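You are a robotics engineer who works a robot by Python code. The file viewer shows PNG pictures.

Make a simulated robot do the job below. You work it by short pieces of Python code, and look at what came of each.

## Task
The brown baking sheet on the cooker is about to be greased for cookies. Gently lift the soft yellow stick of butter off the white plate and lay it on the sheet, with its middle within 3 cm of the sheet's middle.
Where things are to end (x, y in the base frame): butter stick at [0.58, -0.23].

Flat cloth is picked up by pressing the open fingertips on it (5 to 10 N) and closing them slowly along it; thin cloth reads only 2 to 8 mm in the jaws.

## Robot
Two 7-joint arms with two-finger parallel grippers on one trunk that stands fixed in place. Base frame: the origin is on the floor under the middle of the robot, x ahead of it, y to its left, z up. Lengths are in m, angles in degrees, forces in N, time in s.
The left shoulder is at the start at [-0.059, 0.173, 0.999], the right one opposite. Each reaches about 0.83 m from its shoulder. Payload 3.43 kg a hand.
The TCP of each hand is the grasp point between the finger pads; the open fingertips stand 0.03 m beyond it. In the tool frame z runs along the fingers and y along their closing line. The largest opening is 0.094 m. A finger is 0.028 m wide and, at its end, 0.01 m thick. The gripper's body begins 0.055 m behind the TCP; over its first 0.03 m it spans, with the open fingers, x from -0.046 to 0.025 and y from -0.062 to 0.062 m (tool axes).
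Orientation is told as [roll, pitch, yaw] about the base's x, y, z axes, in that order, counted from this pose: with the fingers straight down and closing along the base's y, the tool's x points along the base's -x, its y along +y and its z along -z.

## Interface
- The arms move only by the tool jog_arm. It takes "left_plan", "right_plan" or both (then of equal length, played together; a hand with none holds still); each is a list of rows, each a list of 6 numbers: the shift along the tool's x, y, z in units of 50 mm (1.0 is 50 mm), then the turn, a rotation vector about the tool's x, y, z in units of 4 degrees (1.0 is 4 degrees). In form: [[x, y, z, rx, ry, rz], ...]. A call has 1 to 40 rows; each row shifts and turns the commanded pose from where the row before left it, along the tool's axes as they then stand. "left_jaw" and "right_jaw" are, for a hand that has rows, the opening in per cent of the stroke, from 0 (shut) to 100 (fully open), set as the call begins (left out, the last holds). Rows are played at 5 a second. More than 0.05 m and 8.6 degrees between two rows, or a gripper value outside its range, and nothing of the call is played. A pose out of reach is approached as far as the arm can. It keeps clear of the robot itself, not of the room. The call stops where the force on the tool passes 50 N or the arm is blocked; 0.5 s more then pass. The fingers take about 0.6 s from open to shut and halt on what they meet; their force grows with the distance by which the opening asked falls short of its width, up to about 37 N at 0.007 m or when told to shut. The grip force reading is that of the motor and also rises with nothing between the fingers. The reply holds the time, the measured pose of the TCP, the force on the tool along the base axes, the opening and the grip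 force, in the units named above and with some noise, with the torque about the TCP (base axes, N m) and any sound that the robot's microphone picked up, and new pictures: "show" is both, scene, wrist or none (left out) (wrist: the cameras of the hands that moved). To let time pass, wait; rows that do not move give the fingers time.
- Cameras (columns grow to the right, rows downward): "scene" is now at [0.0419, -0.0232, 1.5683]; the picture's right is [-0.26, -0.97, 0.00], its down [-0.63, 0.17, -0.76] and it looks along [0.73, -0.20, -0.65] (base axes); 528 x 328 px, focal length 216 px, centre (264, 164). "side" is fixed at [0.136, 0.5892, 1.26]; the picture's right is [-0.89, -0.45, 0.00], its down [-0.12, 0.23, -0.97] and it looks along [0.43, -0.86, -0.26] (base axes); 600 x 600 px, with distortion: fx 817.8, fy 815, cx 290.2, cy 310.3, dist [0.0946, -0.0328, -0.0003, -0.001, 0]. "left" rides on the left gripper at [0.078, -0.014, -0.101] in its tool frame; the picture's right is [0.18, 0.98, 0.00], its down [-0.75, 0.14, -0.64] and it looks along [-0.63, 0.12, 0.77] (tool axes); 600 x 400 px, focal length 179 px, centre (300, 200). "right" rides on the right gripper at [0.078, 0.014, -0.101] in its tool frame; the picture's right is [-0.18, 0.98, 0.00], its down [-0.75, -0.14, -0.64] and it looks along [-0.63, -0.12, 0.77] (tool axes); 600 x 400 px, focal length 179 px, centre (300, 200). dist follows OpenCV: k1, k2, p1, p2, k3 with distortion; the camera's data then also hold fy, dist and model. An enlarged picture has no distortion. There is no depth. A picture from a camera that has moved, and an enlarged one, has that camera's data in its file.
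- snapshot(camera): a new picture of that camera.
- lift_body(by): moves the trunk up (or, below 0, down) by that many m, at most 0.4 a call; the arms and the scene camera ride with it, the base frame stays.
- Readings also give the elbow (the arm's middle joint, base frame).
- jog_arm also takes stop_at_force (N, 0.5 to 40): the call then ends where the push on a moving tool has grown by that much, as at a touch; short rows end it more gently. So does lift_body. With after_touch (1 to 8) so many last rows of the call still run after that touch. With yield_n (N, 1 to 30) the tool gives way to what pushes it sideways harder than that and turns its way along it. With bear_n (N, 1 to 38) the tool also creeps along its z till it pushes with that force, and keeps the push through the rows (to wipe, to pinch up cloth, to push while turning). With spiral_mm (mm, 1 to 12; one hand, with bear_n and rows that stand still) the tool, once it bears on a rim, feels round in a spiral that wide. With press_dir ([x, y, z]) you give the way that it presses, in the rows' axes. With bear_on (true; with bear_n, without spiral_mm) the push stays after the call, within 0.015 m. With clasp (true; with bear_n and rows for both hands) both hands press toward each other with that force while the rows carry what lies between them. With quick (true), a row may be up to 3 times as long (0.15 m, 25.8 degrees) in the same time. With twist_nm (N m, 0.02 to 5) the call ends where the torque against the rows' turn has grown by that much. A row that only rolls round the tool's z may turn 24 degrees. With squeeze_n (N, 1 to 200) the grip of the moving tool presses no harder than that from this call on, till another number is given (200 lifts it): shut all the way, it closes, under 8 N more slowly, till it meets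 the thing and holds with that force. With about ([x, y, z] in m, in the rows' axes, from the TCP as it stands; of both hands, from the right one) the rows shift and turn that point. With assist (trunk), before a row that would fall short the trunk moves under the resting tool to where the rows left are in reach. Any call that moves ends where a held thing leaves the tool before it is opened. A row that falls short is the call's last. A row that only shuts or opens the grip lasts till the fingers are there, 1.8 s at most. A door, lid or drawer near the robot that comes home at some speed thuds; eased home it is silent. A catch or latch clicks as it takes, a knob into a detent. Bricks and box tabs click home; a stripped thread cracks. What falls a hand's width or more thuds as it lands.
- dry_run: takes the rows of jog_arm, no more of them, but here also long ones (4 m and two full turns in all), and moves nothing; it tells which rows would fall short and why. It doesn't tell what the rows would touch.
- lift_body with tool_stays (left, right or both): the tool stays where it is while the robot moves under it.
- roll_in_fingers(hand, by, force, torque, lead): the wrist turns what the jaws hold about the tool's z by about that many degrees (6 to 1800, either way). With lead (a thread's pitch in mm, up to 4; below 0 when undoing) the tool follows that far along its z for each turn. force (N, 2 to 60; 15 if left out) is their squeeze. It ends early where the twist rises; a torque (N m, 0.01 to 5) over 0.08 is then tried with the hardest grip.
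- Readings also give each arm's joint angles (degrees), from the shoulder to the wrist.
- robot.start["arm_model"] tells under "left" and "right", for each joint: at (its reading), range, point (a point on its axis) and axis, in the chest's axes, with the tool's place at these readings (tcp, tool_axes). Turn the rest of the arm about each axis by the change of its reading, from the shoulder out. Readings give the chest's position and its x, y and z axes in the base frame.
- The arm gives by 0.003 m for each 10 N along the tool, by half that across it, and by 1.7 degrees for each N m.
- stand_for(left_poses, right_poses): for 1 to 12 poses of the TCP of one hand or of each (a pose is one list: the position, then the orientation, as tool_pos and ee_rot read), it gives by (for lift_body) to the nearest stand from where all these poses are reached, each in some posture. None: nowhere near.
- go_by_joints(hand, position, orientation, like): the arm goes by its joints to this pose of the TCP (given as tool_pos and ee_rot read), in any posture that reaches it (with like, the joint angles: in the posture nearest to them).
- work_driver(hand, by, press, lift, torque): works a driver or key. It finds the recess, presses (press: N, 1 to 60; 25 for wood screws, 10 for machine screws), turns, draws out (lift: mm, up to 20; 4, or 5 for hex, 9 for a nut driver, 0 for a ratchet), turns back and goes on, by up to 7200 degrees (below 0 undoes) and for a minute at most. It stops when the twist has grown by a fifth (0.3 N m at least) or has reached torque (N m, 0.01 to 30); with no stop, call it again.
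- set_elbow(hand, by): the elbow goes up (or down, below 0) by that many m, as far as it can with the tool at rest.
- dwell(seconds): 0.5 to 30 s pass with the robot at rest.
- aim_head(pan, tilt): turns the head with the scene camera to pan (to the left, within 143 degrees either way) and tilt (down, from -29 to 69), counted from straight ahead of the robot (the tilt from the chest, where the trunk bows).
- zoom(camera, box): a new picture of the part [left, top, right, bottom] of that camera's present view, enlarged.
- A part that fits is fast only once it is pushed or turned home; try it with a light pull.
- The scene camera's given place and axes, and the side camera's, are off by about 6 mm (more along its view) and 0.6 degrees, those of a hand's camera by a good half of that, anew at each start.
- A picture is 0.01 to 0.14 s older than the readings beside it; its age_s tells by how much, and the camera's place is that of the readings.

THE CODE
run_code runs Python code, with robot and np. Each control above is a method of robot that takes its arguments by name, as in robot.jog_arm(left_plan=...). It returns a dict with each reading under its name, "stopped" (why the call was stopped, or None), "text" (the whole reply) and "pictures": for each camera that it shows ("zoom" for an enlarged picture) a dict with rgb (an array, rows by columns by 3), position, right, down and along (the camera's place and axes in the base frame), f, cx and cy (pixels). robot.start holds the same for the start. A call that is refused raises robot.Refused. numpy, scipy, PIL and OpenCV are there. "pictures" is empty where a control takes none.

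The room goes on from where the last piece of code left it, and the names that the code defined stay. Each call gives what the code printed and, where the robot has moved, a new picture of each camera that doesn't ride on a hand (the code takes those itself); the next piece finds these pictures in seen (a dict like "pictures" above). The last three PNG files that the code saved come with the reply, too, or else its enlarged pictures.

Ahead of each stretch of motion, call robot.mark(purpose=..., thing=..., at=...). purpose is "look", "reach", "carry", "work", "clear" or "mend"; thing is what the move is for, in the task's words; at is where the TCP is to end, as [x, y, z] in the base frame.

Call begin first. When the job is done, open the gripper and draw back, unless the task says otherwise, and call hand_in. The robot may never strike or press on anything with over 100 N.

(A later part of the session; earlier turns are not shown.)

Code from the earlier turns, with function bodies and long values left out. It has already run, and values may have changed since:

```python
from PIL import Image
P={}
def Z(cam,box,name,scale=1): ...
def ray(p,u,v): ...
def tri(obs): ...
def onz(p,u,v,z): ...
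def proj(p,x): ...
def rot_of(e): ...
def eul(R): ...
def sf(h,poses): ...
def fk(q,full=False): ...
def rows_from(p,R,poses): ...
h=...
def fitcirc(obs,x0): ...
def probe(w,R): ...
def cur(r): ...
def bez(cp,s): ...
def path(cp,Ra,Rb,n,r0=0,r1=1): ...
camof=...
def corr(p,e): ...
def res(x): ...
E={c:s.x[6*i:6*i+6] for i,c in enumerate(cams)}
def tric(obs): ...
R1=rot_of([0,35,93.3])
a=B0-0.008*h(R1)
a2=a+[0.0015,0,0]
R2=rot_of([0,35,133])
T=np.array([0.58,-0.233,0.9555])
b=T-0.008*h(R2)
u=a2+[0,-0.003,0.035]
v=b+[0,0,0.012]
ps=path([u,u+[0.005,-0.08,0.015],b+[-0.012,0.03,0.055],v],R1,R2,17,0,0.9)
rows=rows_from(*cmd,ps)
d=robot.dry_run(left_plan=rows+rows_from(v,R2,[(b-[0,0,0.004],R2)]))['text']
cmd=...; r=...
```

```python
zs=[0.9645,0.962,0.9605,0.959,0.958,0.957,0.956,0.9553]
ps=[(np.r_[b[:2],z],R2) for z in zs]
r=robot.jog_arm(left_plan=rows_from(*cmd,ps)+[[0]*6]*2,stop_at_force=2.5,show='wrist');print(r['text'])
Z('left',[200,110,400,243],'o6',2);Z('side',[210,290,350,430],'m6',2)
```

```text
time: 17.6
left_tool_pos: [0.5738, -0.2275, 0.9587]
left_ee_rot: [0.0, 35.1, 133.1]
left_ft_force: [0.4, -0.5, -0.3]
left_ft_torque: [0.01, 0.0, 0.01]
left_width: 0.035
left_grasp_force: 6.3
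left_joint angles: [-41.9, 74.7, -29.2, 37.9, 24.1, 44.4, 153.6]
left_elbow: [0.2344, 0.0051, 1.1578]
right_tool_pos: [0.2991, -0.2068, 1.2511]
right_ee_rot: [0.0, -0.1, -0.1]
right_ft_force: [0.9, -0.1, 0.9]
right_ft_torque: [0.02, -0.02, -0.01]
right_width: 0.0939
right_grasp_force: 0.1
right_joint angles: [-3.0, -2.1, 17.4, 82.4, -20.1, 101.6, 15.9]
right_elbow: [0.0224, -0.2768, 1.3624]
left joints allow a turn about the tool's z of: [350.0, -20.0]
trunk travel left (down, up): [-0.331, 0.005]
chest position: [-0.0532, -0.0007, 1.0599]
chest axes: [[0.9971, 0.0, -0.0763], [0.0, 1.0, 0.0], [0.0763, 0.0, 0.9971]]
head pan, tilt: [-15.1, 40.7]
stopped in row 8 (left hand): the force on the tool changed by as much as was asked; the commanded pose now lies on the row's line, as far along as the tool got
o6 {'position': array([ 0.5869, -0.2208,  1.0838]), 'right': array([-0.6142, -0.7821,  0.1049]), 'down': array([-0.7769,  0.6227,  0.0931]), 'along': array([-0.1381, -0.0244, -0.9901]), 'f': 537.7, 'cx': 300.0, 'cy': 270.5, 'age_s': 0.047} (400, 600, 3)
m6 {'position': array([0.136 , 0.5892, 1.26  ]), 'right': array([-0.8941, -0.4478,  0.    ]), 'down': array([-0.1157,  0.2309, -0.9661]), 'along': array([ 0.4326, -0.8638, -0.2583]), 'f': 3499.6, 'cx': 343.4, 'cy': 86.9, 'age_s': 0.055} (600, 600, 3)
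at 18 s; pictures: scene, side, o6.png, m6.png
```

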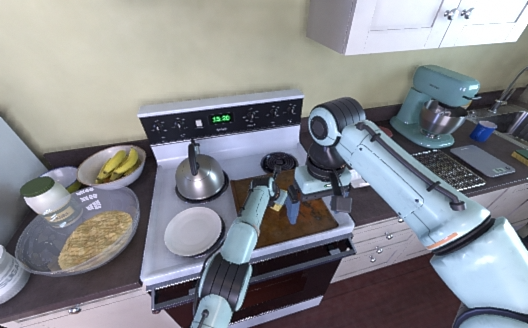

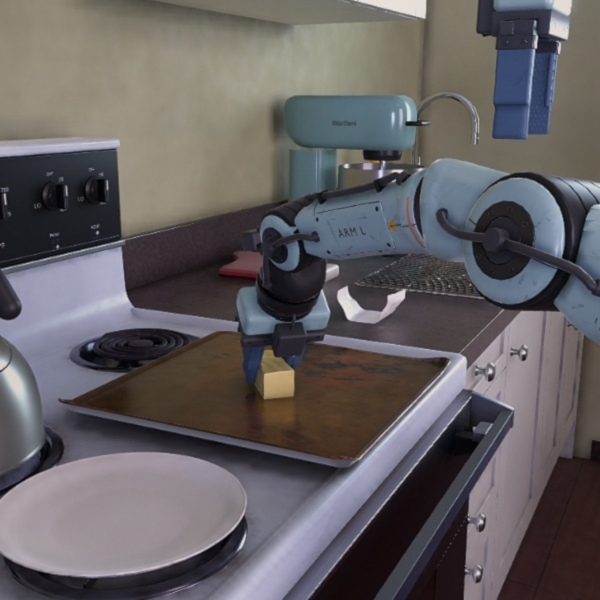

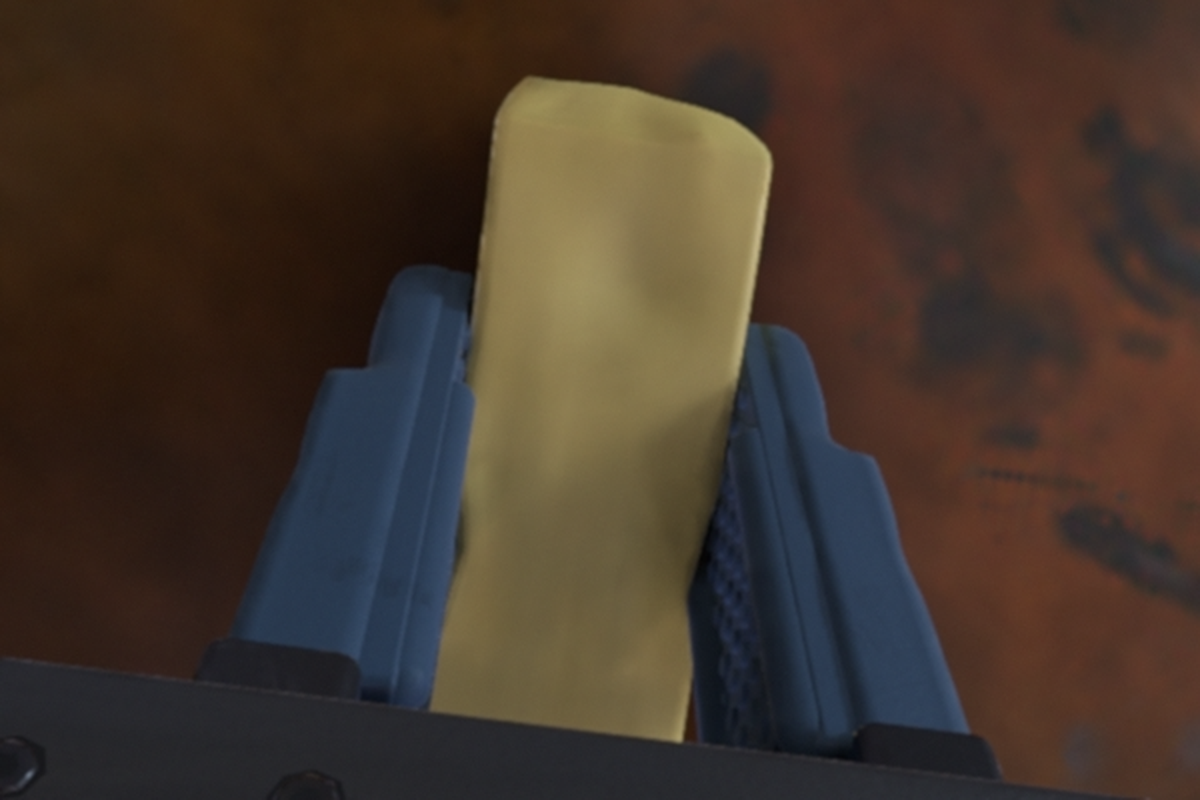

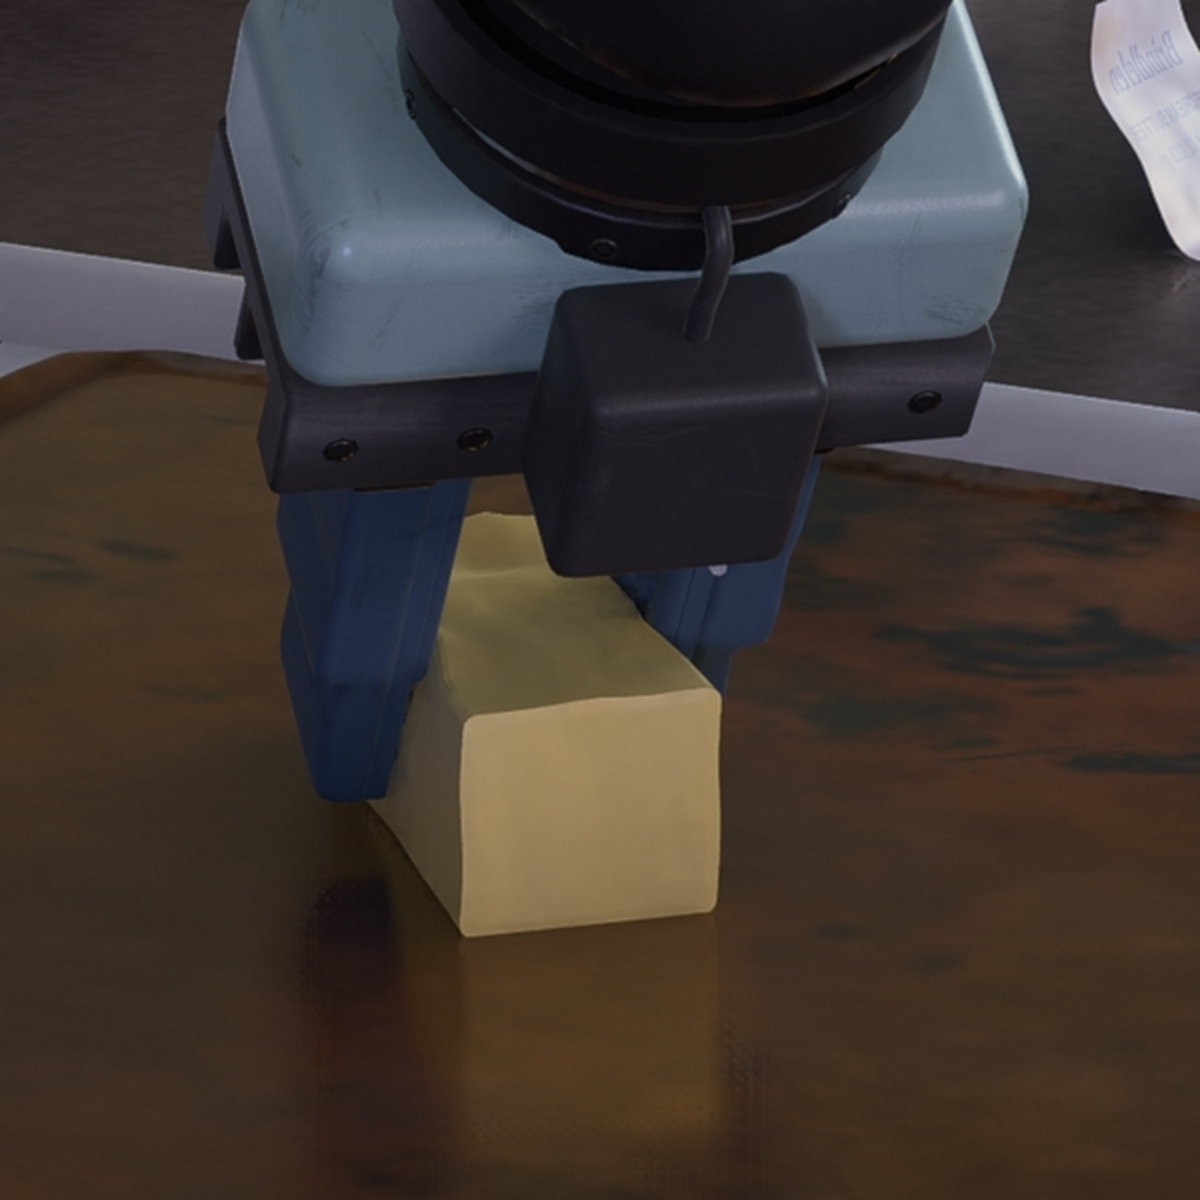

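```python
p,R=cur(r);end=np.array([0.50,-0.12,1.08])
rows=rows_from(p,R,path([p,p-0.05*R[:,2]+[0,0,0.02],end],R,R,9))
d=robot.dry_run(left_plan=rows)['text'];print(d)
robot.mark(purpose='clear',thing='butter stick',at=[float(x) for x in end])
r=robot.jog_arm(left_plan=[[0]*6],left_jaw=80);print(r['left_width'],r['stopped'])
if d.startswith('every') and r['left_width']>0.055:
    r=robot.jog_arm(left_plan=rows,show='wrist');print(r['text'])
    P['l7']=r['pictures']['left'];Image.fromarray(P['l7']['rgb']).resize((1200,800),Image.LANCZOS).save('l7.png')
    Z('scene',[215,155,365,255],'e7',2);Z('side',[210,290,350,430],'m7',2)
```

```text
every row is in reach
0.0753 None
time: 20.5
left_tool_pos: [0.4987, -0.1197, 1.0793]
left_ee_rot: [0.1, 35.1, 133.1]
left_ft_force: [-0.4, 0.3, -0.4]
left_ft_torque: [0.0, 0.02, 0.0]
left_width: 0.0753
left_grasp_force: 0.0
left_joint angles: [-52.3, 40.6, -32.3, 78.9, 20.6, 38.7, 145.6]
left_elbow: [0.1545, 0.0887, 1.3144]
right_tool_pos: [0.2992, -0.2068, 1.2511]
right_ee_rot: [0.0, -0.1, -0.1]
right_ft_force: [0.5, 0.3, 0.3]
right_ft_torque: [-0.01, -0.01, 0.0]
right_width: 0.0939
right_grasp_force: 0.1
right_joint angles: [-3.0, -2.1, 17.4, 82.4, -20.1, 101.6, 15.9]
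right_elbow: [0.0224, -0.2768, 1.3624]
left joints allow a turn about the tool's z of: [360.0, -50.0]
trunk travel left (down, up): [-0.331, 0.005]
chest position: [-0.0532, -0.0007, 1.0599]
chest axes: [[0.9971, 0.0, -0.0764], [0.0, 1.0, 0.0], [0.0764, 0.0, 0.9971]]
head pan, tilt: [-15.1, 40.7]
e7 {'position': array([ 0.0412, -0.0232,  1.627 ]), 'right': array([-0.2607, -0.9654,  0.    ]), 'down': array([-0.6291,  0.1699, -0.7585]), 'along': array([ 0.7323, -0.1977, -0.6517]), 'f': 708.6, 'cx': 178.7, 'cy': 29.5, 'age_s': 0.036} (328, 528, 3)
m7 {'position': array([0.136 , 0.5892, 1.26  ]), 'right': array([-0.8941, -0.4478,  0.    ]), 'down': array([-0.1157,  0.2309, -0.9661]), 'along': array([ 0.4326, -0.8638, -0.2583]), 'f': 3499.6, 'cx': 343.4, 'cy': 86.9, 'age_s': 0.063} (600, 600, 3)
at 20 s; pictures: scene, side, l7.png, e7.png, m7.png
```

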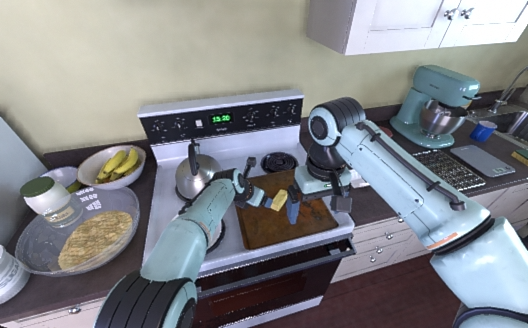

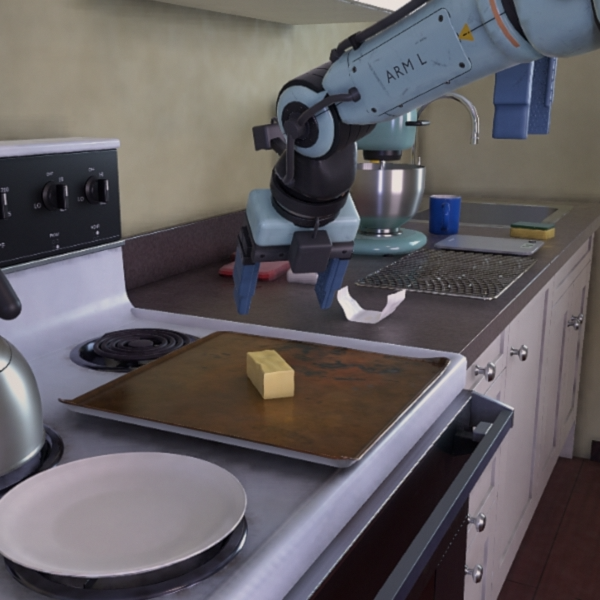

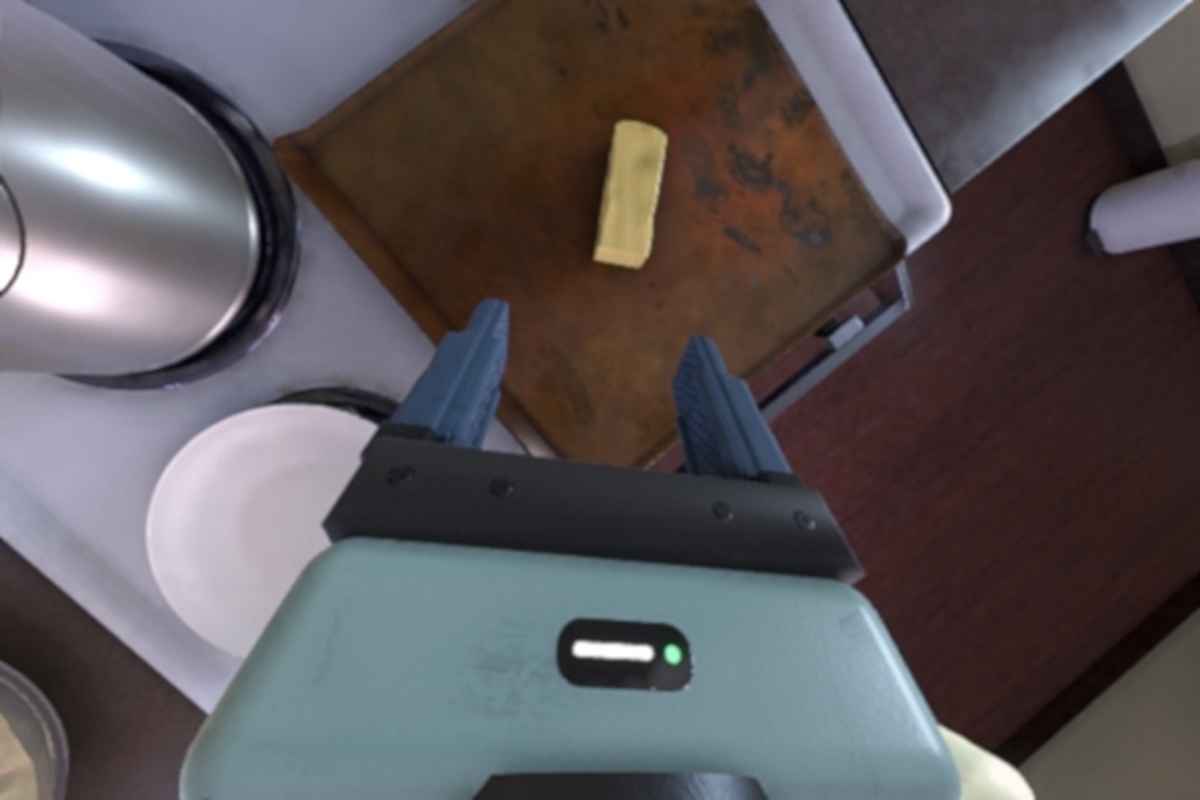

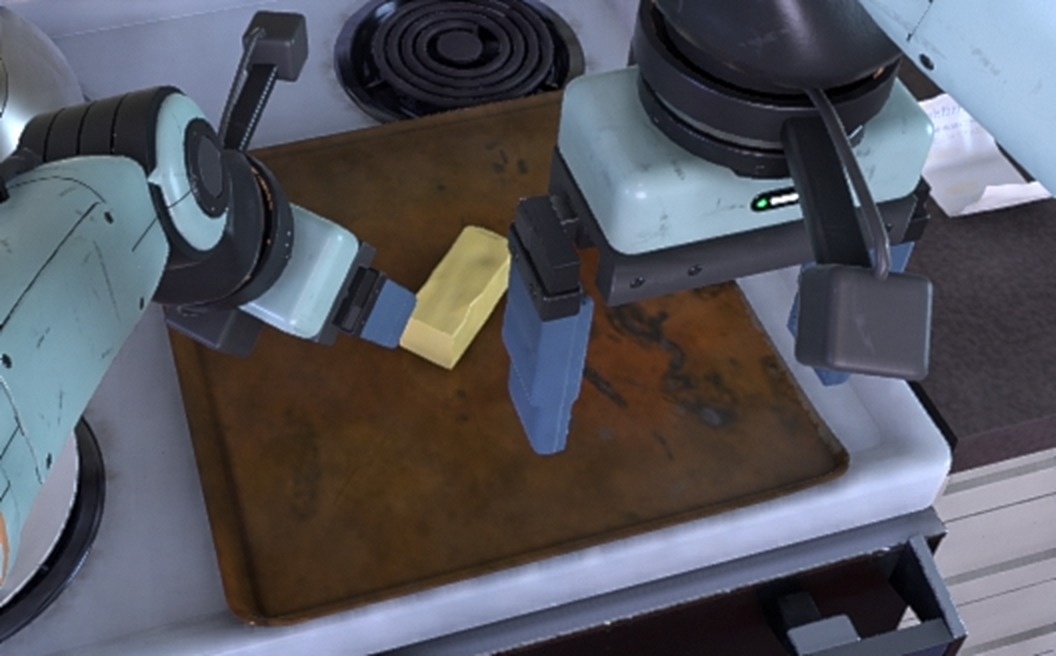

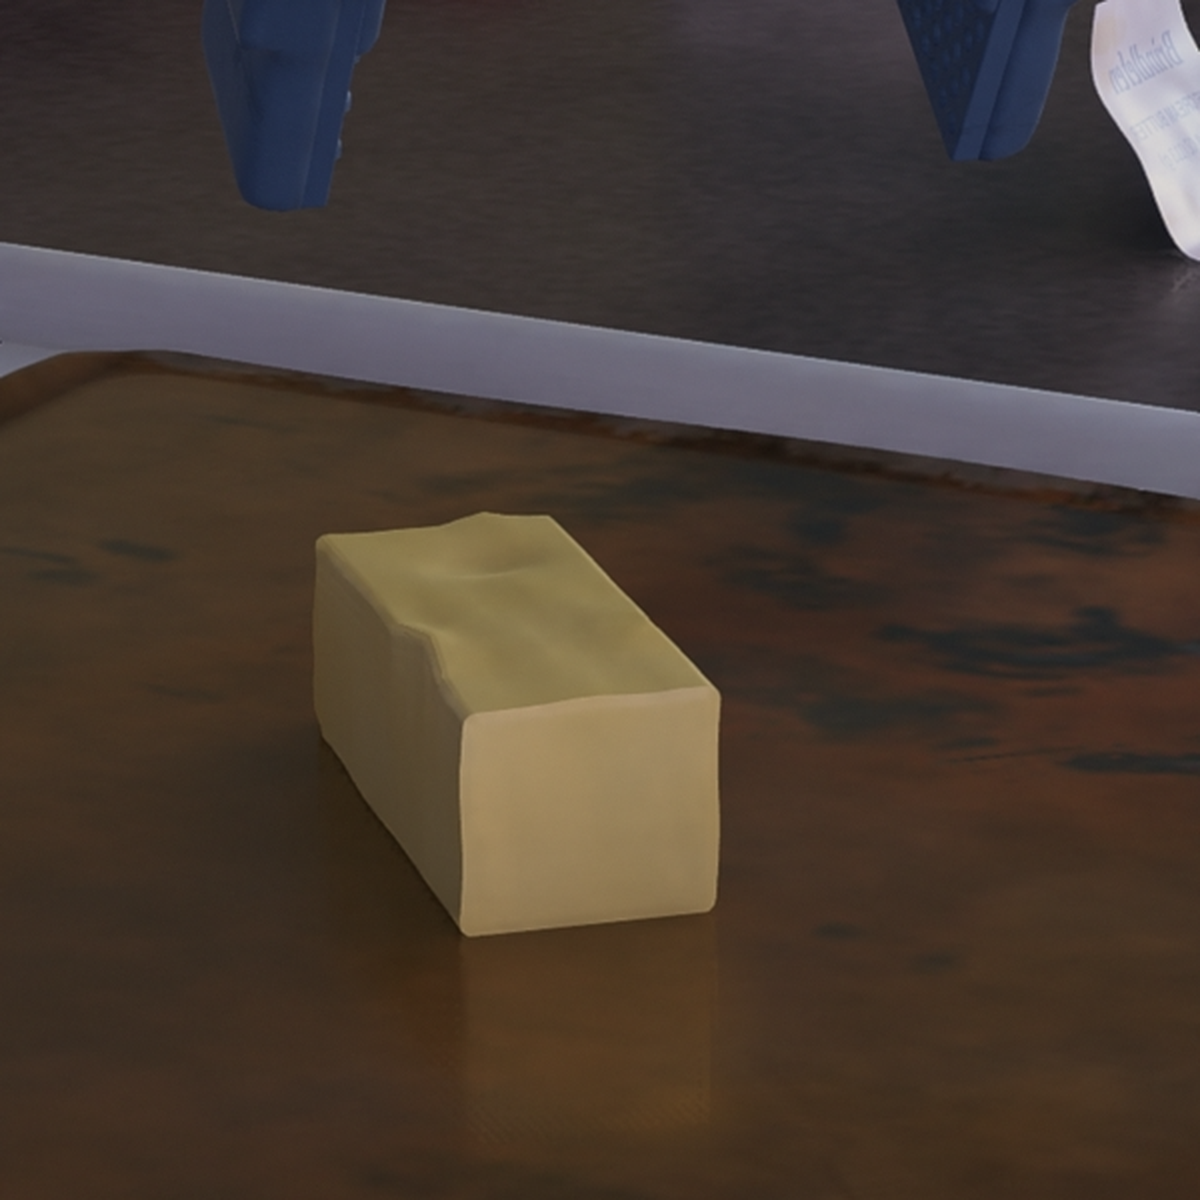

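```python
camof.update(e7='scene',m7='side',l7='left')
c1=tric([('m7',320,538),('e7',466,228),('l7',616,123)]);c2=tric([('m7',718,690),('e7',453,338),('l7',644,254)]);print(c1,c2)
mid=(c1[0]+c2[0])/2
pe=corr(P['e'],E['scene']);cs=np.array([onz(pe,u,v,0.93) for u,v in [(62,83),(113,320),(441,238),(313,43)]])
print('butter',mid,'sheet',cs.mean(0).round(4),'off',np.linalg.norm(mid[:2]-cs.mean(0)[:2]),np.linalg.norm(mid[:2]-[.58,-.23]))
```

```text
(array([ 0.6195, -0.2509,  0.9493]), [0.0009, 0.0003, 0.0011]) (array([ 0.5382, -0.2151,  0.9495]), [0.0018, 0.001, 0.0026])
butter [ 0.57885 -0.233    0.9494 ] sheet [ 0.576  -0.2324  0.93  ] off 0.0028847887523358283 0.003212864765283426
at 20 s; pictures: none, as the robot has not moved
```

Request:
hand_in()

```text
Handed in.
```

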